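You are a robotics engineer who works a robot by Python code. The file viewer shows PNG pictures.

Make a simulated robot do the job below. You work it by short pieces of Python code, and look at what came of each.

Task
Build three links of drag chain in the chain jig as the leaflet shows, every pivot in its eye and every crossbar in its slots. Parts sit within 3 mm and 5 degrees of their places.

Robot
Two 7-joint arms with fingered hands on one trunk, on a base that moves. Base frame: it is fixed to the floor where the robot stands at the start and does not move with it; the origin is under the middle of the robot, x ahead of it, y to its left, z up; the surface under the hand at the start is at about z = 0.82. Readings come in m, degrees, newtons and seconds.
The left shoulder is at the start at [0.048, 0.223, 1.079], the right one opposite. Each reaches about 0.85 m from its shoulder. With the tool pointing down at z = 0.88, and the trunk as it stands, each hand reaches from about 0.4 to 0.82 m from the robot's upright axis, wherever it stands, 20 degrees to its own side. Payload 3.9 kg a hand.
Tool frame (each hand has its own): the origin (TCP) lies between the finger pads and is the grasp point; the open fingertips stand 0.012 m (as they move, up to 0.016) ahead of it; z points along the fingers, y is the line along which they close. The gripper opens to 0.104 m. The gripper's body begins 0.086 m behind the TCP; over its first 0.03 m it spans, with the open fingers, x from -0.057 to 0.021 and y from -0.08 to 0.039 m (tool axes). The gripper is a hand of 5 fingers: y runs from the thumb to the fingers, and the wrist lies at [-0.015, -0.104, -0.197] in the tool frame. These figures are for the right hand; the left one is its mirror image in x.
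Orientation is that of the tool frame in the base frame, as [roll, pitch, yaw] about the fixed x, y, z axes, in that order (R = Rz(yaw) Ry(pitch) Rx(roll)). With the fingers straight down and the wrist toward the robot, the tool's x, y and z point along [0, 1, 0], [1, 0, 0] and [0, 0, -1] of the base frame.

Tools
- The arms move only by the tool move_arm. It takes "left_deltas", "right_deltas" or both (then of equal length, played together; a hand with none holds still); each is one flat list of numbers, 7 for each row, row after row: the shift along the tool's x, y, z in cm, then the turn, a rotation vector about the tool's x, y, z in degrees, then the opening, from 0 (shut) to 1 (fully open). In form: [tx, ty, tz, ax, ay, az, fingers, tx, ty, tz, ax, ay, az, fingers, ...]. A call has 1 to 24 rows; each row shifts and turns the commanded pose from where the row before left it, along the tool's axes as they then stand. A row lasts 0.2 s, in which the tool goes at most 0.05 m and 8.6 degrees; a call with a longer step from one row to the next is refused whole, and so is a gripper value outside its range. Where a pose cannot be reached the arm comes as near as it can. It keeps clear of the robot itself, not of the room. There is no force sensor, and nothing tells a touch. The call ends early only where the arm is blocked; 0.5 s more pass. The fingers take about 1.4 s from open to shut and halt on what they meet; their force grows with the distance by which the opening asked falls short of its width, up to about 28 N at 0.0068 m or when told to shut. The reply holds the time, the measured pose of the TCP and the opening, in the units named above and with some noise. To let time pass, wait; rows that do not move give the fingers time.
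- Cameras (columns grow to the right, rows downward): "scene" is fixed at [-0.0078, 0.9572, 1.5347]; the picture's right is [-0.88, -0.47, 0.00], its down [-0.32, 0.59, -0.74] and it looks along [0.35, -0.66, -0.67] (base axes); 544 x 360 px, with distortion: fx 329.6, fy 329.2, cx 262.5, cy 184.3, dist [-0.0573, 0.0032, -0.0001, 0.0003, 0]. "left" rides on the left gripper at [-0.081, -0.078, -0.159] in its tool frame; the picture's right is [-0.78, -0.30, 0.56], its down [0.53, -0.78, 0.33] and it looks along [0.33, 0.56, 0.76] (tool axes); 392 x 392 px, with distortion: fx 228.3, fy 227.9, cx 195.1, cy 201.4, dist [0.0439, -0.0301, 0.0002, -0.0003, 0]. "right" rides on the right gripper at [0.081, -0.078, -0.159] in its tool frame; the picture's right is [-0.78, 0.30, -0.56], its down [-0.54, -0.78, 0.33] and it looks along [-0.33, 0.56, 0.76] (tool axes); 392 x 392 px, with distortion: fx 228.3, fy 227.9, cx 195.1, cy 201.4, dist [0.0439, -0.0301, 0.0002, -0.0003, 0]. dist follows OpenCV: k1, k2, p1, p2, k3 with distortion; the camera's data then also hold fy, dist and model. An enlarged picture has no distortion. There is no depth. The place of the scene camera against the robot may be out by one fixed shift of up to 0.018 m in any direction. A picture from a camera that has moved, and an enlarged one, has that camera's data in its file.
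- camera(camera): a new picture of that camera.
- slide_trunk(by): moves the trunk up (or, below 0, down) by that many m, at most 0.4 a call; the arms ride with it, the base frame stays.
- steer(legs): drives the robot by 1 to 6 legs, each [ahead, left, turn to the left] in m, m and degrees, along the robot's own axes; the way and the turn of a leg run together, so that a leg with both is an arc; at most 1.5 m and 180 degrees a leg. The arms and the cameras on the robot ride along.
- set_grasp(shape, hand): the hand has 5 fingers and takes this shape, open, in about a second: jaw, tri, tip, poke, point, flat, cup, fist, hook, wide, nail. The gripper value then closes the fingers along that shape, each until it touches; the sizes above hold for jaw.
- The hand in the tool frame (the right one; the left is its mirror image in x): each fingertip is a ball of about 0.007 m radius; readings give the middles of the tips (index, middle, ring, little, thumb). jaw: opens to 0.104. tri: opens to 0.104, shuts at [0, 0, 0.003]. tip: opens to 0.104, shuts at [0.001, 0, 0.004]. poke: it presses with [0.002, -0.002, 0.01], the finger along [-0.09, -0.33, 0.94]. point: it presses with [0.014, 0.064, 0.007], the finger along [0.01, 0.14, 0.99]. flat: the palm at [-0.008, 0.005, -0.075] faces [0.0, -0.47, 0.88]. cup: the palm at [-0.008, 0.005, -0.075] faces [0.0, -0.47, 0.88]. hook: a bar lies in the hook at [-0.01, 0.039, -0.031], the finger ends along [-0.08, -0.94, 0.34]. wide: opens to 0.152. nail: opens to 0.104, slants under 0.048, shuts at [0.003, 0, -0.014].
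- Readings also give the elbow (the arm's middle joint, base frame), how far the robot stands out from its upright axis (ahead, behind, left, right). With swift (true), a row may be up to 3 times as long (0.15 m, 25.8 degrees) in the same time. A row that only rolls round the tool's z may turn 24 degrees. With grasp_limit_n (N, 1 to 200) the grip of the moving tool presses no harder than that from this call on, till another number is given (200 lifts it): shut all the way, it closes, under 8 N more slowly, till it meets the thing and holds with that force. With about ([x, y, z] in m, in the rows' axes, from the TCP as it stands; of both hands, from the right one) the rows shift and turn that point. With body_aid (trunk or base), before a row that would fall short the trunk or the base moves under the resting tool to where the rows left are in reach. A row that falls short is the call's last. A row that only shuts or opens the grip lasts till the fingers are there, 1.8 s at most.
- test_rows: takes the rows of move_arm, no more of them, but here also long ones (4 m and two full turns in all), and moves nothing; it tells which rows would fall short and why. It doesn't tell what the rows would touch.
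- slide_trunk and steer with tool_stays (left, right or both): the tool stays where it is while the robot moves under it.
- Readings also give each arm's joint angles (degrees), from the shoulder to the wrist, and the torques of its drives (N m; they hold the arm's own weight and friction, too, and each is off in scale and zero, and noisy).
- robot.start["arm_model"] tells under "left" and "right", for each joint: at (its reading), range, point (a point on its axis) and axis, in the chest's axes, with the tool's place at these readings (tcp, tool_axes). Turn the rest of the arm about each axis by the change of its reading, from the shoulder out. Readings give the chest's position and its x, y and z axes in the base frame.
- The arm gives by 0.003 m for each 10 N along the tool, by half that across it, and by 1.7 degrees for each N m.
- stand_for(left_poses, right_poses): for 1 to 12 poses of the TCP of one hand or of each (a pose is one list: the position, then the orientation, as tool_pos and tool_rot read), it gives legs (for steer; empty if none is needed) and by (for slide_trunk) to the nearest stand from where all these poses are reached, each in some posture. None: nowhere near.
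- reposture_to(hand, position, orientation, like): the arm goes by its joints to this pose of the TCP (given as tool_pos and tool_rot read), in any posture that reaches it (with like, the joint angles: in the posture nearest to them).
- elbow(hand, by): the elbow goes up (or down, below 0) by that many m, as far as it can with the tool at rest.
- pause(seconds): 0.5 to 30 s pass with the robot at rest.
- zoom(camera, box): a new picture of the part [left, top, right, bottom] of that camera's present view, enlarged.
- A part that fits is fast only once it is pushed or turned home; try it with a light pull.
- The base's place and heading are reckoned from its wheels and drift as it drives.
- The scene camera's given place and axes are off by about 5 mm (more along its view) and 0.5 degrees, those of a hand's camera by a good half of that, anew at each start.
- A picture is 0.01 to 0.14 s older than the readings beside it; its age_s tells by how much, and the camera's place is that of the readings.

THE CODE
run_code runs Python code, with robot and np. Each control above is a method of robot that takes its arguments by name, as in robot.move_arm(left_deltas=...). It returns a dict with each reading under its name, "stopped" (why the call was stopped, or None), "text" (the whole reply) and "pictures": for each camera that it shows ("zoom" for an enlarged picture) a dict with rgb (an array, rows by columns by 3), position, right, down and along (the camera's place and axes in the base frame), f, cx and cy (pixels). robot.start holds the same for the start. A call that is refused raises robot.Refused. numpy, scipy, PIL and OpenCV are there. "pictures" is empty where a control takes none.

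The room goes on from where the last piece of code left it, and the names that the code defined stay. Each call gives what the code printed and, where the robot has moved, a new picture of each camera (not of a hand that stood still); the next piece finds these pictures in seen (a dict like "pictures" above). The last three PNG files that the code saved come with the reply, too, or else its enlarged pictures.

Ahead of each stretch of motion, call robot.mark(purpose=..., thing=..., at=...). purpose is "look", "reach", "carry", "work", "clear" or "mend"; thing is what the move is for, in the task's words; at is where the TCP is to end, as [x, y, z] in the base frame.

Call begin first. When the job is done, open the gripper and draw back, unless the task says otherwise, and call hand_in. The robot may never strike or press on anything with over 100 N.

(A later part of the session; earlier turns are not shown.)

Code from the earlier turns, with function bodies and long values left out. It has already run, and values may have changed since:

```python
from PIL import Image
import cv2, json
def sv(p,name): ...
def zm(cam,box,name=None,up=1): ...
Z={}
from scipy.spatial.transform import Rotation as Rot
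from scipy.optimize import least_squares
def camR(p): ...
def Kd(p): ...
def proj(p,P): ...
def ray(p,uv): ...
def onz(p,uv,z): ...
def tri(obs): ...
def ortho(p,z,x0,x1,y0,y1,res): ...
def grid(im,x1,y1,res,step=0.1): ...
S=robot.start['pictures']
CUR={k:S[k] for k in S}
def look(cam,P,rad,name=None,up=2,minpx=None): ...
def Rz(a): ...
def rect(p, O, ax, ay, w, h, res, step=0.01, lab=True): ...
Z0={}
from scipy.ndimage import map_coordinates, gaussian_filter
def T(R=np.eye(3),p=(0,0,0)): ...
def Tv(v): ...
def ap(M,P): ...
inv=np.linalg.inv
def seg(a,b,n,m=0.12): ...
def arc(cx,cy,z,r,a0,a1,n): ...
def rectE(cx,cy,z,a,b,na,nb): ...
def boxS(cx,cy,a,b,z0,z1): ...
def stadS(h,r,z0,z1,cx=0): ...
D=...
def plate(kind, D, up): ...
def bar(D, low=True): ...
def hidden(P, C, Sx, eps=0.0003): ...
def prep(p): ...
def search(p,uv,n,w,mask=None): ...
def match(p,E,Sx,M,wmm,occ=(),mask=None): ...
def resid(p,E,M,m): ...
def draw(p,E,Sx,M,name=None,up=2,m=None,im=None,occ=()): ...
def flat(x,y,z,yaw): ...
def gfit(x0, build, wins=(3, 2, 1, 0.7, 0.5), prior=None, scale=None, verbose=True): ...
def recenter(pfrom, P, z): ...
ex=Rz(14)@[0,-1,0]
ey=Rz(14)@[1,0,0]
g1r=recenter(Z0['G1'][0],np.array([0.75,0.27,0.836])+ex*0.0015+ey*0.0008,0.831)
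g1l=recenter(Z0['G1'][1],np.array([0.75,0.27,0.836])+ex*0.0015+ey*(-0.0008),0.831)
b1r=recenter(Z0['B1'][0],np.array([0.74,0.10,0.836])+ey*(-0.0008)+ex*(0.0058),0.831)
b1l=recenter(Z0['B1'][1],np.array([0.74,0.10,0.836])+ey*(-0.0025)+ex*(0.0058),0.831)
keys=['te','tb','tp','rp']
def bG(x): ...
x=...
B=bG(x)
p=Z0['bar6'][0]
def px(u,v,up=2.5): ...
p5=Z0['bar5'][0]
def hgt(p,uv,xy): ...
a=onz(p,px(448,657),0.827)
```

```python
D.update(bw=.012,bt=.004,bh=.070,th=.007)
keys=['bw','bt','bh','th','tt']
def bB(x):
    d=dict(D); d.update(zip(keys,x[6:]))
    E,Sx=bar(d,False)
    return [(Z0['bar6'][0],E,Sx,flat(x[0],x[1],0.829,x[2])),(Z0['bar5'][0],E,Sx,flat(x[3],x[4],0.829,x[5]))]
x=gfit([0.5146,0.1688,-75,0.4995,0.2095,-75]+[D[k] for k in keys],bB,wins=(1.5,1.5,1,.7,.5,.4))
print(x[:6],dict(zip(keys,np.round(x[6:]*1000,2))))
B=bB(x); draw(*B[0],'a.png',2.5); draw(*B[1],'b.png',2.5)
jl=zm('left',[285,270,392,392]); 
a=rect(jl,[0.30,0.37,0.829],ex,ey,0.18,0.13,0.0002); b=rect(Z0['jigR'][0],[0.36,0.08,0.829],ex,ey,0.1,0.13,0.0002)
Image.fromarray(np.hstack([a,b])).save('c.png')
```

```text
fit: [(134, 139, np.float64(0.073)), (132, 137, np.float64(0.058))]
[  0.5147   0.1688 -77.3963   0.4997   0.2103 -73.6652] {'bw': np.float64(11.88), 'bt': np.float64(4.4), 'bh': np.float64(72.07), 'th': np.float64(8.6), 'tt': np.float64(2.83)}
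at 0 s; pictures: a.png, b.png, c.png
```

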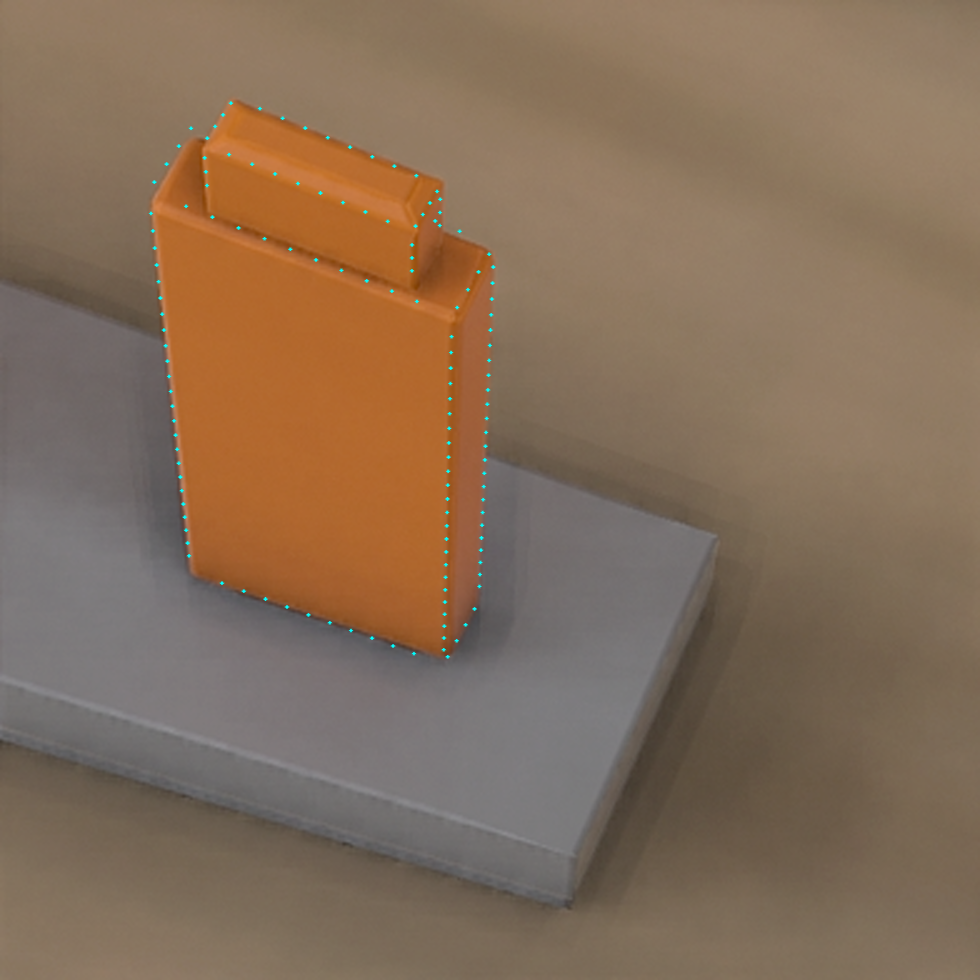

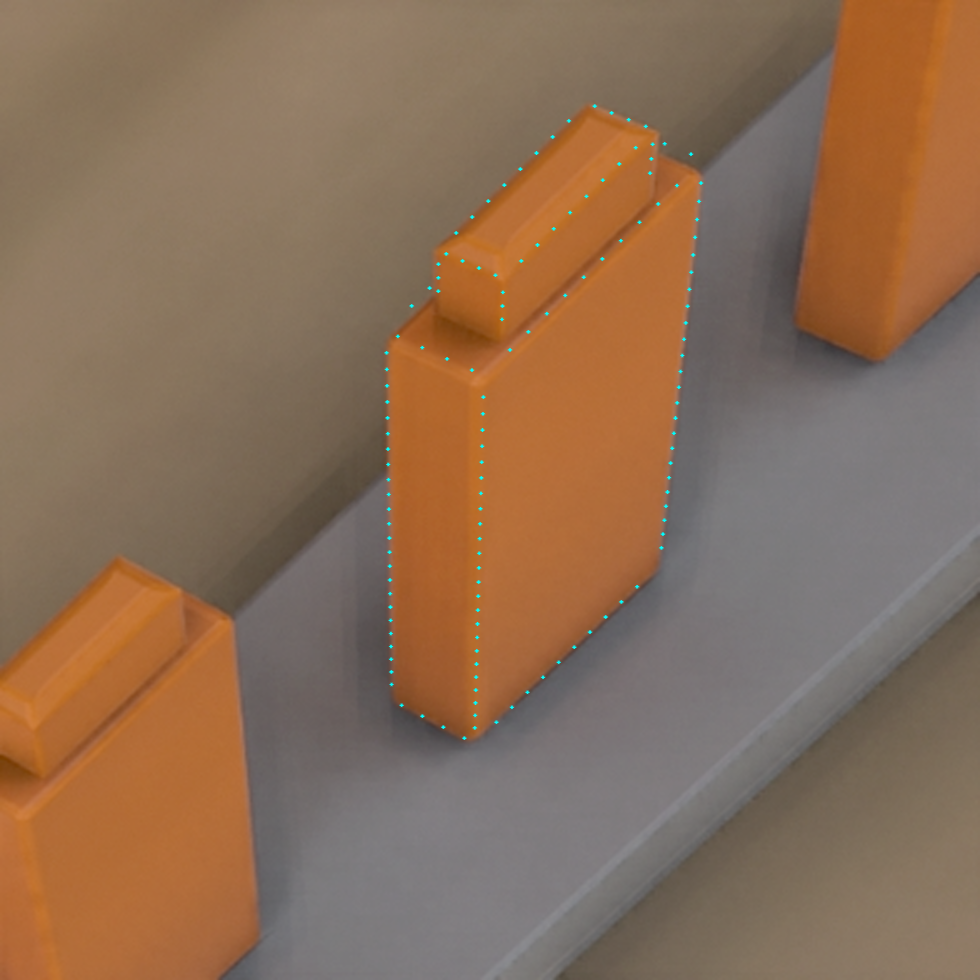

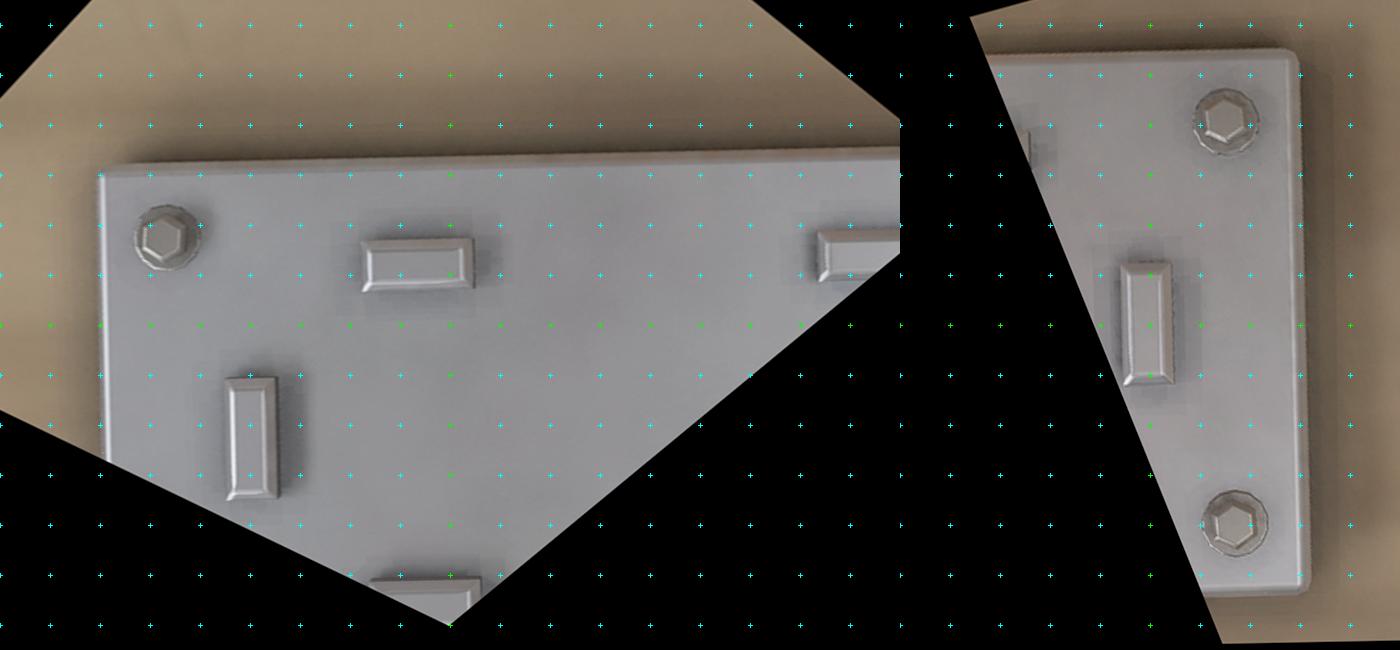

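```python
jL=recenter(jl,np.array([0.30,0.37,0.829])+ex*(-0.0398)+ey*(-0.0226),0.835)
jR=recenter(Z0['jigR'][0],np.array([0.36,0.08,0.829])+ex*(-0.0007)+ey*0.0002,0.835)
print(jL,jR,np.linalg.norm(jL-jR),np.degrees(np.arctan2(*(jR-jL)[1::-1])))
JC=(jL+jR)/2
eu=Rz(15.1)@[0,-1,0]; ev=Rz(15.1)@[1,0,0]
def pose(p,yaw): return [float(p[0]),float(p[1]),float(p[2]),180.,0.,float((yaw+180)%360-180)]
jp=lambda u,v,z: np.r_[(JC+eu*u+ev*v)[:2],z]
PL={'B1':(0.745,0.093),'B2':(0.718,-0.02),'G1':(0.756,0.27),'G2':(0.503,0.0137),'T1':(0.322,0.665),'T2':(0.188,0.635)}
def sf(l=None,r=None):
    kw={}
    if l: kw['left_poses']=l
    if r: kw['right_poses']=r
    o=robot.stand_for(**kw); return o['text']
print('jig R',sf(r=[pose(jp(u,0,z),105) for u in (-.09,0,.09) for z in (0.843,0.96)]))
print('jig L',sf(l=[pose(jp(u,0,z),105) for u in (-.09,0,.09) for z in (0.843,0.96)]))
for n,y in [('B1',196),('B1',16),('B2',196),('B2',16),('G1',105),('G2',102),('T1',103),('T2',97)]:
    print(n,y,'R:',sf(r=[pose([*PL[n],0.83],y)]),'| L:',sf(l=[pose([*PL[n],0.83],y)]))
```

```text
[0.2694 0.4021 0.835 ] [0.36   0.0803 0.835 ] 0.33429372434037513 -74.28535849482451
jig R legs: [[-0.075, 0.075, 0.0]]
by: 0.0
jig L legs: [[-0.075, 0.0, 0.0]]
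by: 0.0
B1 196 R: legs: [[0.15, 0.075, 0.0], [0.0, 0.0, 30.0]]
by: 0.0 | L: legs: [[0.15, -0.075, 0.0], [0.0, 0.0, -30.0]]
by: 0.0
B1 16 R: legs: [[0.15, 0.225, 0.0], [0.0, 0.0, 15.0]]
by: 0.0 | L: legs: [[0.15, 0.0, 0.0], [0.0, 0.0, -15.0]]
by: 0.0
B2 196 R: legs: [[0.15, 0.075, 0.0], [0.0, 0.0, 15.0]]
by: 0.0 | L: legs: [[0.15, -0.075, 0.0], [0.0, 0.0, -30.0]]
by: 0.0
B2 16 R: legs: [[0.075, 0.075, 0.0], [0.0, 0.0, 15.0]]
by: -0.1 | L: legs: [[0.15, -0.075, 0.0]]
by: 0.0
G1 105 R: legs: [[0.15, 0.15, 0.0], [0.0, 0.0, 15.0]]
by: 0.0 | L: legs: [[0.075, 0.0, 0.0]]
by: -0.1
G2 102 R: legs: []
by: 0.0 | L: legs: []
by: 0.1
T1 103 R: legs: [[-0.075, 0.45, 0.0]]
by: 0.0 | L: legs: []
by: 0.0
T2 97 R: legs: [[-0.075, 0.45, 0.0]]
by: 0.0 | L: legs: []
by: 0.0
at 0 s; pictures: scene
```

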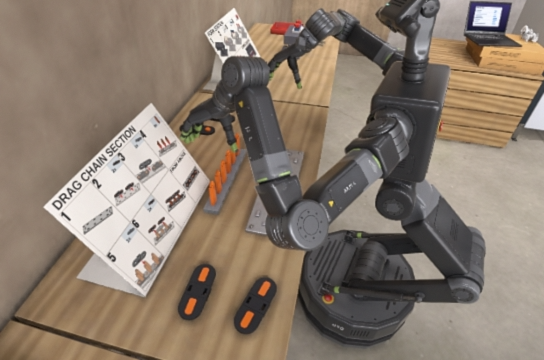

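```python
AM=robot.start['arm_model']
def skew(a): return np.array([[0,-a[2],a[1]],[a[2],0,-a[0]],[-a[1],a[0],0]])
ARM={}
for h in ('left','right'):
    m=AM[h]; ax=np.array(m['axis'],float); ax/=np.linalg.norm(ax,axis=1,keepdims=True)
    U,_,Vt=np.linalg.svd(np.array(m['tool_axes']).T)
    ARM[h]=dict(q0=np.radians(m['at']),rng=np.radians(m['range']),pt=np.array(m['point']),ax=ax,K=[skew(a) for a in ax],M=T(U@Vt,m['tcp']))
def fk(h,q,full=False):
    A=ARM[h]; R=np.eye(3); t=np.zeros(3); pts=[]; axs=[]
    for i in range(7):
        pts.append(R@A['pt'][i]+t); axs.append(R@A['ax'][i])
        d=q[i]-A['q0'][i]; K=A['K'][i]; Ri=np.eye(3)+np.sin(d)*K+(1-np.cos(d))*K@K
        t=R@(A['pt'][i]-Ri@A['pt'][i])+t; R=R@Ri
    M=T(R,t)@A['M']
    return (M,np.array(pts),np.array(axs)) if full else M
def chestT(r):
    U,_,Vt=np.linalg.svd(np.array(r['chest axes']).T); return T(U@Vt,r['chest position'])
def ik(h,Mt,q,margin=3,it=60):
    A=ARM[h]; lo=A['rng'][:,0]+np.radians(margin); hi=A['rng'][:,1]-np.radians(margin); q=np.clip(q,lo,hi)
    for k in range(it):
        M,pts,axs=fk(h,q,True)
        e=np.r_[Mt[:3,3]-M[:3,3],0.2*Rot.from_matrix(Mt[:3,:3]@M[:3,:3].T).as_rotvec()]
        if np.linalg.norm(e)<2e-4: break
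        J=np.vstack([np.cross(axs,M[:3,3]-pts).T,0.2*axs.T])
        for _ in range(3):
            dq=J.T@np.linalg.solve(J@J.T+4e-4*np.eye(6),e)
            bad=((q<=lo+1e-9)&(dq<0))|((q>=hi-1e-9)&(dq>0))
            if not bad.any(): break
            J[:,bad]=0
        q=np.clip(q+dq*min(1,0.3/max(1e-9,abs(dq).max())),lo,hi)
    return q,np.linalg.norm(e)
def TP(p,yaw): return T(Rot.from_euler('xyz',[180,0,yaw],degrees=True).as_matrix(),p)
C0=chestT(robot.start)
for h in ARM: print((C0@fk(h,ARM[h]['q0']))[:3,3])
# reach maps at z=0.83 for tool yaw 90 / 180 / 0 in the robot frame
for h,yaw in [('right',90),('right',150),('right',180),('right',0),('left',90)]:
    print(h,yaw)
    for x in np.arange(0.85,0.24,-0.05):
        s='%.2f '%x
        for y in np.arange(0.5,-0.51,-0.05):
            q,e=ik(h,inv(C0)@TP([x,y,0.835],yaw),ARM[h]['q0'].copy())
            s+=('#' if e<1e-3 else '.')
        print(s)
print(onz(S['scene'],[[300,260],[287,358],[329,110]],0.817))
print(onz(S['scene'],[[403,355-75],[414,300],[370,345],[330,338],[305,305]],0.05))
```

```text
[0.4128 0.4122 1.0729]
[ 0.4359 -0.0282  1.0433]
right 90
0.85 .....................
0.80 .....................
0.75 ...........######....
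0.70 .........##########..
0.65 .......#############.
0.60 .......#############.
0.55 ......###############
0.50 ......###############
0.45 ......###############
0.40 ......###############
0.35 ......######......###
0.30 .......####........#.
0.25 ........##.........##
right 150
0.85 .....................
0.80 .....................
0.75 .....................
0.70 .....................
0.65 .....................
0.60 .....................
0.55 .......#.............
0.50 .....######..........
0.45 ....#########......##
0.40 ....##########....###
0.35 ....##########...####
0.30 .....######.....#####
0.25 .....####........####
right 180
0.85 .....................
0.80 .....................
0.75 .....................
0.70 .....................
0.65 .....................
0.60 .....................
0.55 .....................
0.50 .....................
0.45 .....................
0.40 ...................##
0.35 ...................##
0.30 ....#######.......###
0.25 ....#######........##
right 0
0.85 .....................
0.80 .....................
0.75 .....................
0.70 .....................
0.65 ............#########
0.60 ...........##########
0.55 ..........###########
0.50 .........############
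0.45 .........############
0.40 .........############
0.35 .........############
0.30 .........#######..###
0.25 .........#####......#
left 90
0.85 .....................
0.80 .....................
0.75 ..########...........
0.70 #############........
0.65 ##############.......
0.60 ##############.......
0.55 ###############......
0.50 ###############......
0.45 ###############......
0.40 ###############......
0.35 ####.....######......
0.30 ##........####.......
0.25 ##.........###.......
[[ 0.144   0.4675  0.817 ]
 [ 0.0696  0.7052  0.817 ]
 [ 0.3426 -0.3131  0.817 ]]
[[-0.2143 -0.1892  0.05  ]
 [-0.2857 -0.0994  0.05  ]
 [-0.1498  0.2157  0.05  ]
 [ 0.0188  0.2678  0.05  ]
 [ 0.1807  0.1724  0.05  ]]
at 0 s; pictures: none, as the robot has not moved
```

```python
def toolT(r,h): return T(Rot.from_euler('xyz',r[h+'_tool_rot'],degrees=True).as_matrix(),r[h+'_tool_pos'])
LAST=robot.start
CMD={h:toolT(LAST,h) for h in ARM}
def delta(A,B,g):
    M=inv(A)@B
    return list(M[:3,3]*100)+list(np.degrees(Rot.from_matrix(M[:3,:3]).as_rotvec()))+[g]
def test(h,Ms,g=0.8):
    A=CMD[h]; rows=[]
    for B in Ms: rows+=delta(A,B,g); A=B
    return robot.test_rows(**{h+'_deltas':[float(v) for v in rows]})
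o=test('left',[TP([*PL['G1'],0.83],105)]); print(o.keys()); print(o['text'])
print(test('left',[TP([*PL['B1'],0.83],16)])['text'])
print(test('left',[TP([*PL['B2'],0.83],16)])['text'])
print(test('right',[TP([*PL['B1'],0.83],16)])['text'])
print(test('right',[TP([*PL['B2'],0.83],16)])['text'])
for h in ARM:
    for u in (-.09,0,.09):
        print(h,u,test(h,[TP(jp(u,0,0.96),105),TP(jp(u,0,0.843),105)])['text'])
```

```text
dict_keys(['stopped', 'text', 'every row is in reach', 'left fingertips at the last pose, as now bent (base frame)', 'pictures'])
every row is in reach
left fingertips at the last pose, as now bent (base frame): [[0.812, 0.278, 0.828], [0.808, 0.295, 0.827], [0.805, 0.312, 0.831], [0.798, 0.325, 0.85], [0.697, 0.254, 0.829]]
left hand would fall short: row 1 (row 1: the arm is stretched; short by 0.055 m and 8.0 degrees; the last pose is in reach with the trunk moved by -0.15 m; with body_aid the robot looks for a place from which the rows are in reach)
left fingertips at the last pose, as now bent (base frame): [[0.753, 0.035, 0.827], [0.77, 0.038, 0.826], [0.786, 0.042, 0.83], [0.8, 0.049, 0.849], [0.727, 0.149, 0.829]]
left hand would fall short: row 1 (row 1: the arm is stretched; short by 0.044 m and 6.0 degrees; the last pose is in reach with the trunk moved by -0.1 m; with body_aid the robot looks for a place from which the rows are in reach)
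left fingertips at the last pose, as now bent (base frame): [[0.726, -0.078, 0.827], [0.743, -0.075, 0.826], [0.759, -0.071, 0.83], [0.773, -0.064, 0.849], [0.7, 0.036, 0.828]]
right hand would fall short: row 1 (row 1: joint 2 at its end (1 is at the shoulder); short by 0.125 m and 23.0 degrees; no clear posture reaches the last pose from here; it does with the base 0.141 m ahead and 0.141 to the left; with body_aid the robot looks for a place from which the rows are in reach)
right fingertips at the last pose, as now bent (base frame): [[0.767, 0.038, 0.828], [0.75, 0.032, 0.827], [0.734, 0.028, 0.831], [0.719, 0.025, 0.85], [0.728, 0.149, 0.829]]
right hand would fall short: row 1 (row 1: joint 2 at its end (1 is at the shoulder); short by 0.055 m and 11.0 degrees; no clear posture reaches the last pose from here; it does with the base 0.1 m ahead and 0.0 to the left and the trunk moved by -0.15; with body_aid the robot looks for a place from which the rows are in reach)
right fingertips at the last pose, as now bent (base frame): [[0.74, -0.075, 0.828], [0.724, -0.081, 0.827], [0.707, -0.086, 0.831], [0.692, -0.088, 0.85], [0.701, 0.036, 0.829]]
left -0.09 left hand would fall short: row 1, 2 (row 1: joint 4 at its end (1 is at the shoulder); short by 0.051 m and 4.0 degrees; the last pose is in reach with the trunk moved by 0.1 m; with body_aid the robot looks for a place from which the rows are in reach)
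left fingertips at the last pose, as now bent (base frame): [[0.347, 0.337, 0.841], [0.344, 0.354, 0.84], [0.34, 0.37, 0.844], [0.334, 0.384, 0.863], [0.233, 0.313, 0.842]]
left 0 left hand would fall short: row 1, 2 (row 1: joint 4 at its end (1 is at the shoulder); short by 0.073 m and 5.0 degrees; the last pose is in reach with the trunk moved by 0.1 m; with body_aid the robot looks for a place from which the rows are in reach)
left fingertips at the last pose, as now bent (base frame): [[0.37, 0.25, 0.841], [0.367, 0.267, 0.84], [0.364, 0.283, 0.844], [0.357, 0.297, 0.863], [0.256, 0.226, 0.842]]
left 0.09 left hand would fall short: row 1, 2 (row 1: joint 4 at its end (1 is at the shoulder); short by 0.082 m and 4.0 degrees; the last pose is in reach with the trunk moved by 0.05 m; with body_aid the robot looks for a place from which the rows are in reach)
left fingertips at the last pose, as now bent (base frame): [[0.394, 0.163, 0.841], [0.39, 0.18, 0.84], [0.387, 0.196, 0.844], [0.38, 0.21, 0.863], [0.279, 0.139, 0.842]]
right -0.09 right hand would fall short: row 1, 2 (row 1: the arm would meet the robot's body; short by 0.096 m and 4.0 degrees; no clear posture reaches the last pose from here; it does with the base 0.0 m ahead and 0.1 to the left; it does with the tool turned by [29.0, 8.0, 0.0] degrees about the base axes; with body_aid the robot looks for a place from which the rows are in reach)
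right fingertips at the last pose, as now bent (base frame): [[0.345, 0.347, 0.84], [0.35, 0.331, 0.839], [0.355, 0.314, 0.843], [0.356, 0.299, 0.862], [0.233, 0.311, 0.841]]
right 0 every row is in reach
right fingertips at the last pose, as now bent (base frame): [[0.368, 0.26, 0.84], [0.374, 0.244, 0.839], [0.378, 0.228, 0.843], [0.38, 0.213, 0.862], [0.257, 0.224, 0.841]]
right 0.09 every row is in reach
right fingertips at the last pose, as now bent (base frame): [[0.392, 0.173, 0.84], [0.397, 0.157, 0.839], [0.402, 0.141, 0.843], [0.404, 0.126, 0.862], [0.281, 0.137, 0.841]]
at 0 s; pictures: scene
```

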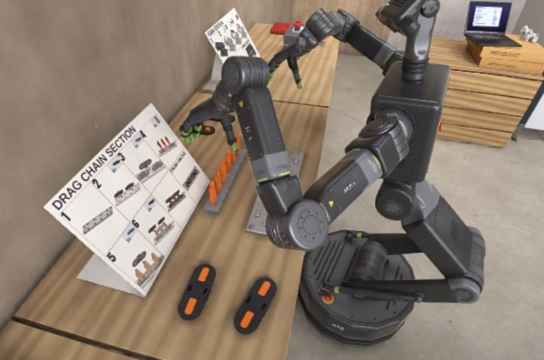

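```python
rng_=np.random.default_rng(0)
def margin_of(h,q):
    A=ARM[h]; return np.degrees(np.minimum(q-A['rng'][:,0],A['rng'][:,1]-q))
def sols(h,Mt,n=24,margin=6):
    out=[]
    A=ARM[h]
    for k in range(n):
        q=A['q0'].copy() if k==0 else rng_.uniform(A['rng'][:,0],A['rng'][:,1])
        q,e=ik(h,Mt,q,margin,80)
        if e<5e-4: out.append(q)
    return out
def inrob(M,st): return inv(flat(st[0],st[1],0,st[2])@C0)@M
st=(0,0,43)
poses={'B1a':TP([*PL['B1'],.83],16),'B1b':TP([*PL['B1'],.83],196),'B2a':TP([*PL['B2'],.83],16),'B2b':TP([*PL['B2'],.83],196),'G1':TP([*PL['G1'],.83],105),'G2':TP([*PL['G2'],.83],102),
 'jl':TP(jp(-.09,0,.843),105.5),'jr':TP(jp(.09,0,.843),105.5),'jlh':TP(jp(-.09,0,.96),105.5),'jrh':TP(jp(.09,0,.96),105.5)}
for k,M in poses.items():
    s=sols('right',inrob(M,st))
    print(k,len(s))
    for br in (1,-1):
        ss=[q for q in s if q[5]*br>0]
        ss.sort(key=lambda q:-margin_of('right',q).min())
        for q in ss[:2]: print('    ',np.round(np.degrees(q)),round(margin_of('right',q).min()))
```

```text
B1a 14
     [ 83.  -5.  59.  39.  86.  94. -95.] 18
     [ 85.  -6.  68.  39.  77.  91. -94.] 17
     [ 82.  -5.  57.  39. -93. -95.  85.] 18
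     [  86.   -6.   68.   39. -104.  -91.   86.] 17
B1b 8
     [ 98.  16. 109.  33. 108.  94.  67.] 21
     [  74.   29.   12.   33. -142.  102.   95.] 13
     [  98.   46. -109.   33.  144.  -74.  -86.] 20
     [ 103.   44. -126.   33.  158.  -72.  -90.] 6
B2a 20
     [  68.   -6.   49.   73.   98.   96. -119.] 17
     [  70.   -8.   52.   73.   94.   93. -119.] 15
     [ 69.  -7.  51.  73. -84. -94.  61.] 16
     [ 69.  -7.  51.  73. -84. -94.  61.] 16
B2b 17
     [ 94.  68. -95.  56. -49.  75.  97.] 40
     [ 86.  68. -82.  56. -55.  77.  99.] 38
     [ 87.  68. -84.  56. 126. -77. -81.] 38
     [ 59.  60. -30.  56.  96. -92. -76.] 23
G1 18
     [  95.   28.  -97.   47. -117.   59. -123.] 45
     [  94.   28.  -93.   47. -119.   61. -123.] 45
     [ 76.  22. -44.  47.  25. -73.  42.] 42
     [ 76.  21. -42.  47.  24. -73.  41.] 42
G2 0
jl 11
     [ 115.   -2. -113.  104. -106.   88.  -46.] 21
     [ 120.   -4. -117.  104. -102.   83.  -44.] 19
     [ 112.   -0. -110.  104.   71.  -92.  133.] 23
     [ 102.    2. -101.  104.   63. -102.  129.] 13
jr 0
jlh 8
     [ 119.    3.  -96.  103. -100.  102.  -56.] 13
     [ 114.    4.  -91.  103. -105.  108.  -58.] 7
     [ 127.    2. -104.  103.   86.  -93.  125.] 22
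     [ 114.    4.  -91.  103.   76. -107.  122.] 8
jrh 0
at 0 s; pictures: none, as the robot has not moved
```

```python
ang=15.5; eu=Rz(ang)@[0,-1,0]; ev=Rz(ang)@[1,0,0]
def nt(P): P=np.atleast_2d(P); return np.c_[P@ev,-P@eu,P[:,2]].squeeze()
tr,e=tri([(S['left'],[169,54]),(S['scene'],[151.5,103])]); print('top right',tr,nt(tr),e)
br,e=tri([(S['left'],[297,197]),(S['scene'],[210.5,182])]); print('bot right',br,nt(br),e)
print('top left',nt(onz(S['scene'],[43,207],tr[2])),'bot left',nt(onz(S['scene'],[145,298],0.817)))
print('back edge',nt(onz(Z['r3'],[px(170,0,2),px(784,380,2)],0.817)),nt(onz(Z['r1'],[px(305,0,2),px(784,295,2)],0.817)))
print('front edge',nt(onz(S['scene'],[[300,260],[287,358],[329,110]],0.817)))
for k in PL: print(k,nt(np.r_[PL[k],0]))
print('jig',nt(JC))
def chain(h,Ms,st,q=None,margin=8):
    q=ARM[h]['q0'].copy() if q is None else q; out=[]
    for M in Ms:
        q,e=ik(h,inrob(M,st),q,margin,80); out.append((q,e))
    return out
tasks=[TP([*PL['B2'],.83],16),TP(jp(.09,0,.90),105.5),TP(jp(.09,0,.843),105.5),TP([*PL['B1'],.89],16),TP([*PL['B1'],.83],16),TP(jp(-.09,0,.90),105.5),TP(jp(-.09,0,.843),105.5),TP([*PL['G1'],.89],105),TP([*PL['G1'],.83],105),TP(jp(0,0,.85),105.5)]
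for hd in (-30,-20,-10,0):
    s=''
    for t in np.arange(0,-0.51,-0.05):
        P=-eu*t
        o=chain('left',tasks,(P[0],P[1],hd),margin=10)
        s+=' %4.0f'%(1000*max(e for q,e in o))
    print(hd,s)
```

```text
top right [0.6738 0.3576 1.0803] [0.7448 0.1645 1.0803] [0.002857351744503637, 0.002857351744503427]
bot right [0.5192 0.326  0.8187] [0.5875 0.1754 0.8187] [0.004096769182933501, 0.004096769182933388]
top left [0.7652 0.5913 1.0803] bot left [0.6073 0.6022 0.817 ]
back edge [[ 0.8729  0.1422  0.817 ]
 [ 0.8718 -0.0152  0.817 ]] [[ 0.8718 -0.1011  0.817 ]
 [ 0.8712 -0.3119  0.817 ]]
front edge [[ 0.2637  0.4121  0.817 ]
 [ 0.2556  0.661   0.817 ]
 [ 0.2465 -0.3932  0.817 ]]
B1 [ 0.7428 -0.1095  0.    ]
B2 [ 0.6865 -0.2111  0.    ]
G1 [0.8007 0.0581 0.    ]
G2 [ 0.4884 -0.1212  0.    ]
T1 [0.488  0.5548 0.    ]
T2 [0.3509 0.5617 0.    ]
jig [0.3677 0.1483 0.835 ]
-30   135  144  130  106   77   46   14    0    8   20   35
-20   128  126  126  110   86   58   28   21   74   35   46
-10   109  105  109  103   85   62   54   50   53   58   67
0    84   87   85   85   95   85   33   25   34   44   57
at 0 s; pictures: none, as the robot has not moved
```

```python
def ikb(h,Mt,q,margin=3,n=12):
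    # IK with null-space push away from the limits
    A=ARM[h]; q,e=ik(h,Mt,q,margin,80)
    for k in range(n):
        M,pts,axs=fk(h,q,True); J=np.vstack([np.cross(axs,M[:3,3]-pts).T,0.2*axs.T])
        nv=np.linalg.svd(J)[2][-1]
        g=np.exp(-(q-A['rng'][:,0])/0.25)-np.exp(-(A['rng'][:,1]-q)/0.25)
        q2,e2=ik(h,Mt,q+nv*np.clip(nv@g*0.5,-.15,.15),margin,15)
        if e2<=max(e,3e-4): q,e=q2,e2
    return q,e
qR=np.radians([80,55,-60,50,100,-80,-75]); qG=np.radians([76,22,-44,60,25,-73,42])
rk=lambda i,z: np.r_[(np.array([0.5147,0.1688,0])-eu*0.053*i)[:2],z]
RT=[(TP([*PL['B2'],.83],196),qR),(TP([*PL['B1'],.83],196),qR),(TP([*PL['B1'],.88],196),qR),(TP([*PL['G1'],.83],105),qG),(TP([*PL['G1'],.88],105),qG),
    (TP(jp(.09,0,.843),105.5),qG),(TP(jp(-.09,0,.843),105.5),qG),(TP(jp(.09,-.02,.94),105.5),qG),(TP(jp(-.09,-.02,.94),105.5),qG),(TP(jp(0,0,.97),105.5),qG),(TP([*PL['G2'],.83],102),qG),(TP(rk(0,.9),105.5),qG),(TP(rk(5,.93),105.5),qG)]
LT=[TP([*PL['T1'],.83],103),TP([*PL['T2'],.83],97),TP(jp(-.09,0,.96),105.5),TP(jp(.09,0,.96),105.5)]
for hd in (30,40,50):
    for t in (0.05,-0.05,-0.10,-0.15):
        P=-eu*t; st=(P[0],P[1],hd); s=''
        for M,q in RT:
            q,e=ikb('right',inrob(M,st),q.copy(),n=6); m=margin_of('right',q)
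            s+=(' %3.0f/%d'%(m.min(),m.argmin()+1)) if e<1e-3 else ' X%3.0f '%(e*1000)
        s+=' |'
        for M in LT:
            q,e=ikb('left',inrob(M,st),ARM['left']['q0'].copy(),n=6); m=margin_of('left',q)
            s+=(' %3.0f/%d'%(m.min(),m.argmin()+1)) if e<1e-3 else ' X%3.0f '%(e*1000)
        print(hd,'%5.2f'%t,s)
```

```text
30  0.05   23/6 X 19  X 18   18/4  21/4   5/4  19/6   3/4  18/2  22/4  10/4  13/6  13/6 |  43/6  38/4  10/4  24/4
30 -0.05   31/6 X 18  X 17  X 26  X 24   19/6   4/2  21/4   3/2  19/2  10/6  12/6 X 23  |  44/6  49/6  12/4  13/4
30 -0.10   34/6 X 22  X 21  X 45  X 42   19/6 X 34   22/6 X 39   11/2  10/6  10/6 X 62  |  43/4  44/6  15/4  11/4
30 -0.15   36/6 X 28  X 27  X 65  X 62   16/2 X 68   15/2 X 75    3/2  11/6  10/6 X 96  | X  3   39/6  20/4  10/4
40  0.05   27/6  17/4  20/4  43/6  38/6 X 20   19/6 X 23   22/6  15/4   3/4  12/6  10/6 |  44/6  43/6  18/4  21/2
40 -0.05   34/6  23/4  26/4  20/4  23/4  15/4  15/2  14/4  13/2  21/6   8/4  13/6   8/2 |  45/6  41/6  20/4  21/4
40 -0.10   37/6  19/4  21/4 X 14  X 12   19/6   7/2  22/6   5/2  20/6  10/6  13/6 X 16  |  18/4  39/6  23/4  18/4
40 -0.15   39/6 X  2  X  1  X 35  X 32   19/6 X 16   22/6 X 21   13/2  11/6  12/6 X 49  | X 23   37/6  26/6  18/4
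50  0.05   32/6  30/6  26/6  38/6  32/6 X 46   19/6 X 47   22/6   8/4 X 20   11/6  14/6 |  44/2  40/6  25/6  13/2
50 -0.05   39/6  36/6  32/6  39/6  34/6   7/4  18/6   7/4  20/6  21/6 X 10   12/6   8/6 |  17/4  40/6  26/6  27/6
50 -0.10   41/6  38/6  34/6  35/4  36/4  17/4  16/6  17/4  16/2  20/6   4/4  13/6  13/2 | X 22   39/6  27/6  26/6
50 -0.15   43/6  40/6  35/6 X  4  X  3   19/6  11/2  21/6   9/2  19/6   9/6  14/6 X 12  | X 49   11/4  28/6  25/6
at 0 s; pictures: none, as the robot has not moved
```

```python
def emu(M,st): return inv(flat(st[0],st[1],0,st[2]))@M
def short(o):
    t=o['text'].split('\n')[0]; return t[:230]
for hd,t in [(43,-0.05),(50,-0.05),(55,-0.07),(50,0.0)]:
    P=-eu*t; st=(P[0],P[1],hd); print('---',hd,t)
    for nm,seq in [('B2',[TP([*PL['B2'],.92],16),TP([*PL['B2'],.83],16),TP(jp(.09,0,.96),105.5),TP(jp(.09,0,.843),105.5)]),
                   ('B1',[TP([*PL['B1'],.92],16),TP([*PL['B1'],.83],16),TP(jp(-.09,0,.96),105.5),TP(jp(-.09,0,.843),105.5)]),
                   ('G1',[TP([*PL['G1'],.92],105),TP([*PL['G1'],.83],105),TP(jp(0,0,.96),105.5),TP(jp(0,0,.85),105.5)])]:
        print(nm,short(test('right',[emu(M,st) for M in seq])))
    print('flip:',[sf(r=[list(map(float,emu(M,st)[:3,3]))+list(map(float,Rot.from_matrix(emu(M,st)[:3,:3]).as_euler('xyz',degrees=True)))]).replace('\n',' ') for M in (TP([*PL['B2'],.83],196),TP([*PL['B1'],.83],196),TP([*PL['G1'],.83],105),TP(jp(.09,0,.843),105.5),TP(jp(-.09,0,.843),105.5))])
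```

```text
--- 43 -0.05
B2 every row is in reach
B1 every row is in reach
G1 every row is in reach
flip: ['legs: [[0.075, -0.075, 0.0]] by: 0.0', 'legs: [[0.15, 0.0, 0.0]] by: 0.0', 'legs: [[0.075, 0.0, 0.0]] by: -0.1', 'legs: [] by: 0.0', 'legs: [] by: 0.0']
--- 50 -0.05
B2 every row is in reach
B1 every row is in reach
G1 every row is in reach
flip: ['legs: [[0.075, 0.0, 0.0]] by: 0.0', 'legs: [[0.075, -0.075, 0.0]] by: 0.0', 'legs: [[0.075, 0.0, 0.0]] by: -0.1', 'legs: [] by: 0.0', 'legs: [] by: 0.0']
--- 55 -0.07
B2 every row is in reach
B1 every row is in reach
G1 every row is in reach
flip: ['legs: [[0.0, -0.075, 0.0]] by: 0.0', 'legs: [[0.075, -0.075, 0.0]] by: 0.0', 'legs: [[0.075, 0.0, 0.0]] by: 0.0', 'legs: [] by: 0.0', 'legs: [] by: 0.0']
--- 50 0.0
B2 right hand would fall short: row 4 (row 4: joint 4 at its end (1 is at the shoulder); short by 0.107 m and 0.0 degrees; the last pose is in reach with the trunk moved by 0.05 m; with body_aid the robot looks for a place from which
B1 every row is in reach
G1 every row is in reach
flip: ['legs: [[0.0, -0.075, 0.0]] by: 0.0', 'legs: [[0.075, -0.075, 0.0]] by: 0.0', 'legs: [[0.075, 0.0, 0.0]] by: 0.0', 'legs: [] by: 0.1', 'legs: [] by: 0.0']
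at 0 s; pictures: scene
```

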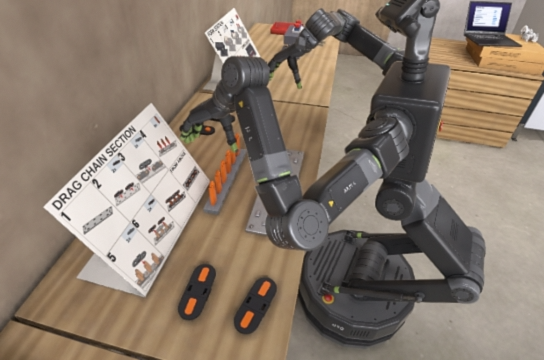

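```python
def okk(h,seq,st):
    t=test(h,[emu(M,st) for M in seq])['text']; return '#' if t.startswith('every') else '.'
seqs=[('right',[TP([*PL['B2'],.92],16),TP([*PL['B2'],.83],16),TP(jp(.09,0,.96),105.5),TP(jp(.09,0,.843),105.5)]),
('right',[TP([*PL['B1'],.92],16),TP([*PL['B1'],.83],16),TP(jp(-.09,0,.96),105.5),TP(jp(-.09,0,.843),105.5)]),
('right',[TP([*PL['G1'],.92],105),TP([*PL['G1'],.83],105),TP(jp(0,0,.96),105.5),TP(jp(0,0,.85),105.5)]),
('right',[TP(rk(0,.95),105.5),TP(rk(0,.89),105.5),TP(jp(.09,-.02,.96),105.5),TP(jp(.09,-.02,.91),105.5)]),
('right',[TP(rk(5,.95),105.5),TP(rk(5,.89),105.5),TP(jp(-.09,-.02,.96),105.5),TP(jp(-.09,-.02,.91),105.5)]),
('right',[TP([*PL['G2'],.92],102),TP([*PL['G2'],.83],102),TP(jp(0,0,.98),105.5),TP(jp(0,0,.93),105.5)]),
('left',[TP([*PL['T1'],.92],103),TP([*PL['T1'],.83],103),TP(jp(.09,0,.98),105.5),TP(jp(.09,0,.93),105.5)]),
('left',[TP([*PL['T2'],.92],97),TP([*PL['T2'],.83],97),TP(jp(-.09,0,.98),105.5),TP(jp(-.09,0,.93),105.5)])]
for n0 in (0,-0.025):
  for hd in (40,45,50,55):
    s='n %.3f hd %d: '%(n0,hd)
    for t in (-0.02,-0.045,-0.07,-0.095):
        P=-eu*t+ev*n0; st=(P[0],P[1],hd)
        s+=''.join(okk(h,q,st) for h,q in seqs)+'  '
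    print(s)
```

```text
n 0.000 hd 40: ########  ########  #..#####  #..#.###  
n 0.000 hd 45: ######.#  ######.#  ######.#  ######.#  
n 0.000 hd 50: #####..#  #####..#  ######.#  ######.#  
n 0.000 hd 55: .##.#...  #####..#  #####..#  #####..#  
n -0.025 hd 40: #..###.#  #..###.#  #..###.#  #..#.#.#  
n -0.025 hd 45: ######.#  #.####.#  #..###.#  #..###.#  
n -0.025 hd 50: ######.#  ######.#  ######.#  #.####.#  
n -0.025 hd 55: ###.#...  ######..  ######.#  ######.#
at 0 s; pictures: scene
```

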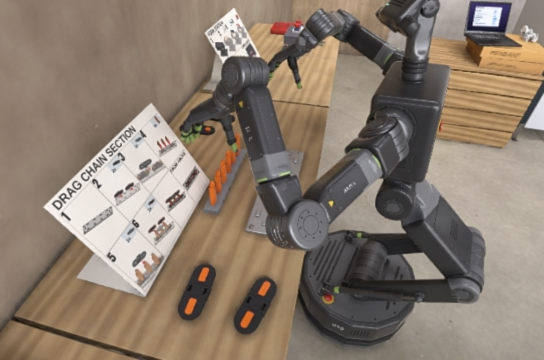

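```python
LOG=[]
def upd(r):
    global LAST
    LAST=r; LOG.append({k:v for k,v in r.items() if k!='pictures'})
    for k,v in r.get('pictures',{}).items():
        if k in CUR: CUR[k]=v
    return r
robot.mark(purpose='reach',thing='first black plate with pivots up',at=[0.718,-0.02,0.83])
r=upd(robot.set_grasp(shape='tri',hand='right')); print(r['text'])
th=np.radians(47); d=(eu*0.05-ev*0.005)[:2]
V=np.array([[np.sin(th),-(1-np.cos(th))],[1-np.cos(th),np.sin(th)]])/th
al=np.linalg.solve(V,d); print(d,al)
r=upd(robot.steer(legs=[[float(al[0]),float(al[1]),47.0]])); print(r['text']); print(r['pictures'].keys())
```

```text
t: 0.9
left_tool_pos: [0.4134, 0.4151, 1.0713]
left_tool_rot: [-180.0, 0.1, 90.1]
left_finger_gap: 0.1037
left_shape: jaw
left_fingertips: [[-0.0061, 0.0576, 0.002], [0.0108, 0.059, 0.0033], [0.0282, 0.0607, -0.0003], [0.0429, 0.0572, -0.0195], [-0.0001, -0.059, 0.002]]
left_joint angles: [64.8, 74.5, -10.4, 112.8, 80.3, -105.1, 25.7]
left_joint torques: [7.95, 5.54, 5.08, -0.32, -0.36, 0.68, -0.01]
left_elbow: [0.1362, 0.5353, 1.0468]
right_tool_pos: [0.4357, -0.0243, 1.0426]
right_tool_rot: [-179.8, 0.1, 89.8]
right_finger_gap: 0.1022
right_shape: tri
right_fingertips: [[0.0076, 0.0575, 0.0027], [-0.0091, 0.0585, 0.0042], [-0.0257, -0.0071, -0.0497], [-0.0361, -0.009, -0.0557], [-0.0011, -0.0588, 0.0019]]
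right_joint angles: [112.6, 23.3, -74.1, 115.0, -105.7, 104.3, -93.0]
right_joint torques: [14.12, 1.8, 5.44, -1.32, -0.7, 0.11, 0.32]
right_elbow: [0.3422, -0.3341, 1.1645]
trunk travel left (down, up): [-0.2, 0.191]
robot x, y, heading: [0.002, 0.002, -0.1]
stands out: [0.512, 0.415, 0.613, 0.399]
chest position: [0.0103, 0.0003, 1.0837]
chest axes: [[0.9912, -0.0002, -0.1324], [0.0, 1.0, -0.0017], [0.1324, 0.0016, 0.9912]]
[ 0.0085 -0.0495] [-0.0123 -0.0502]
t: 3.5
left_tool_pos: [-0.0146, 0.5356, 1.0701]
left_tool_rot: [-179.9, 0.1, 137.2]
left_finger_gap: 0.1037
left_shape: jaw
left_fingertips: [[-0.0061, 0.0576, 0.002], [0.0108, 0.059, 0.0033], [0.0282, 0.0607, -0.0003], [0.0429, 0.0572, -0.0195], [-0.0001, -0.059, 0.002]]
left_joint angles: [64.7, 74.5, -10.4, 112.8, 80.3, -105.1, 25.7]
left_joint torques: [8.4, 5.59, 4.95, -0.54, -0.38, 0.58, -0.05]
left_elbow: [-0.2955, 0.4133, 1.0441]
right_tool_pos: [0.3238, 0.2535, 1.0423]
right_tool_rot: [-179.8, 0.1, 137.2]
right_finger_gap: 0.1022
right_shape: tri
right_fingertips: [[0.0076, 0.0575, 0.0027], [-0.0091, 0.0585, 0.0042], [-0.0247, -0.0074, -0.055], [-0.0366, -0.008, -0.0623], [0.0006, -0.0596, 0.0016]]
right_joint angles: [112.6, 23.2, -74.2, 114.9, -105.8, 104.3, -93.0]
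right_joint torques: [13.9, 2.43, 5.58, -0.72, -0.6, 0.11, 0.33]
right_elbow: [0.4883, -0.0223, 1.166]
trunk travel left (down, up): [-0.2, 0.191]
robot x, y, heading: [0.0052, -0.0494, 47.3]
stands out: [0.513, 0.415, 0.612, 0.399]
chest position: [0.0138, -0.0402, 1.0841]
chest axes: [[0.6733, 0.7274, -0.1328], [-0.734, 0.6791, -0.0015], [0.0891, 0.0985, 0.9911]]
dict_keys([])
at 3 s; pictures: scene, right, left
```

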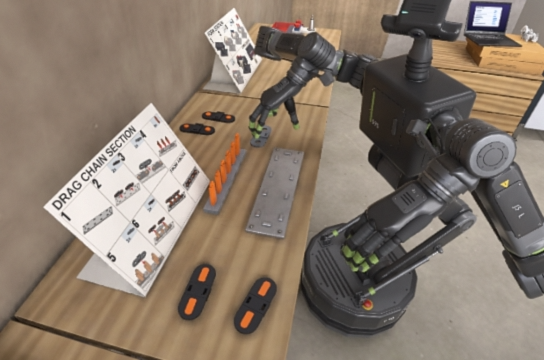

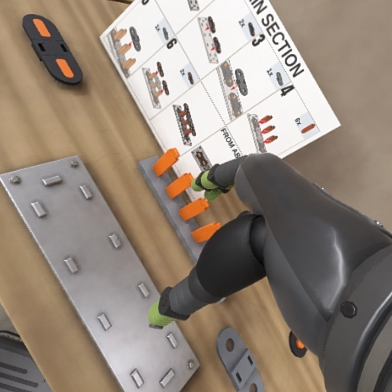

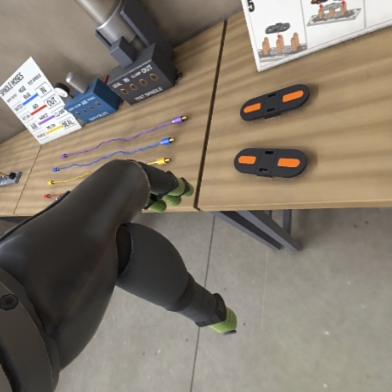

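```python
for k in seen: CUR[k]=seen[k]
CMD={h:toolT(LAST,h) for h in ARM}
Z1={}
Z1['jig']=[look('right',jp(u,0,0.832),0.075) for u in (-0.135,-0.045,0.045,0.135)]
Z1['jigS']=[look('scene',jp(u,0,0.832),0.085) for u in (-0.11,0.11)]
Z1['T1']=[look('right',[*PL['T1'],0.83],0.085),look('left',[*PL['T1'],0.83],0.085),look('scene',[*PL['T1'],0.83],0.085)]
Z1['T2']=[look('left',[*PL['T2'],0.83],0.085),look('scene',[*PL['T2'],0.83],0.085)]
Z1['G2']=[look('right',[*PL['G2'],0.83],0.085),look('scene',[*PL['G2'],0.83],0.1)]
Z1['B1']=[look('scene',[*PL['B1'],0.83],0.1)]
Z1['B2']=[look('scene',[*PL['B2'],0.83],0.1)]
Z1['rackS']=[look('scene',rk(2.5,0.86),0.11)]
Z1['rack']=[look('right',rk(4,0.86),0.07)]
JC=JC.copy()
ims=[rect(p,jp(u,0,0.834),eu,ev,0.14,0.125,0.0002) for p,u in zip(Z1['jig'],(-0.135,-0.045,0.045,0.135))]
Image.fromarray(np.vstack([np.hstack(ims[:2]),np.hstack(ims[2:])])).save('a.png')
Image.fromarray(Z1['jigS'][0]['rgb']).resize((1088,716),Image.LANCZOS).save('b.png')
zm('scene',[235,85,315,155],'c.png',2);
```

```text
at 3 s; pictures: a.png, b.png, c.png
```

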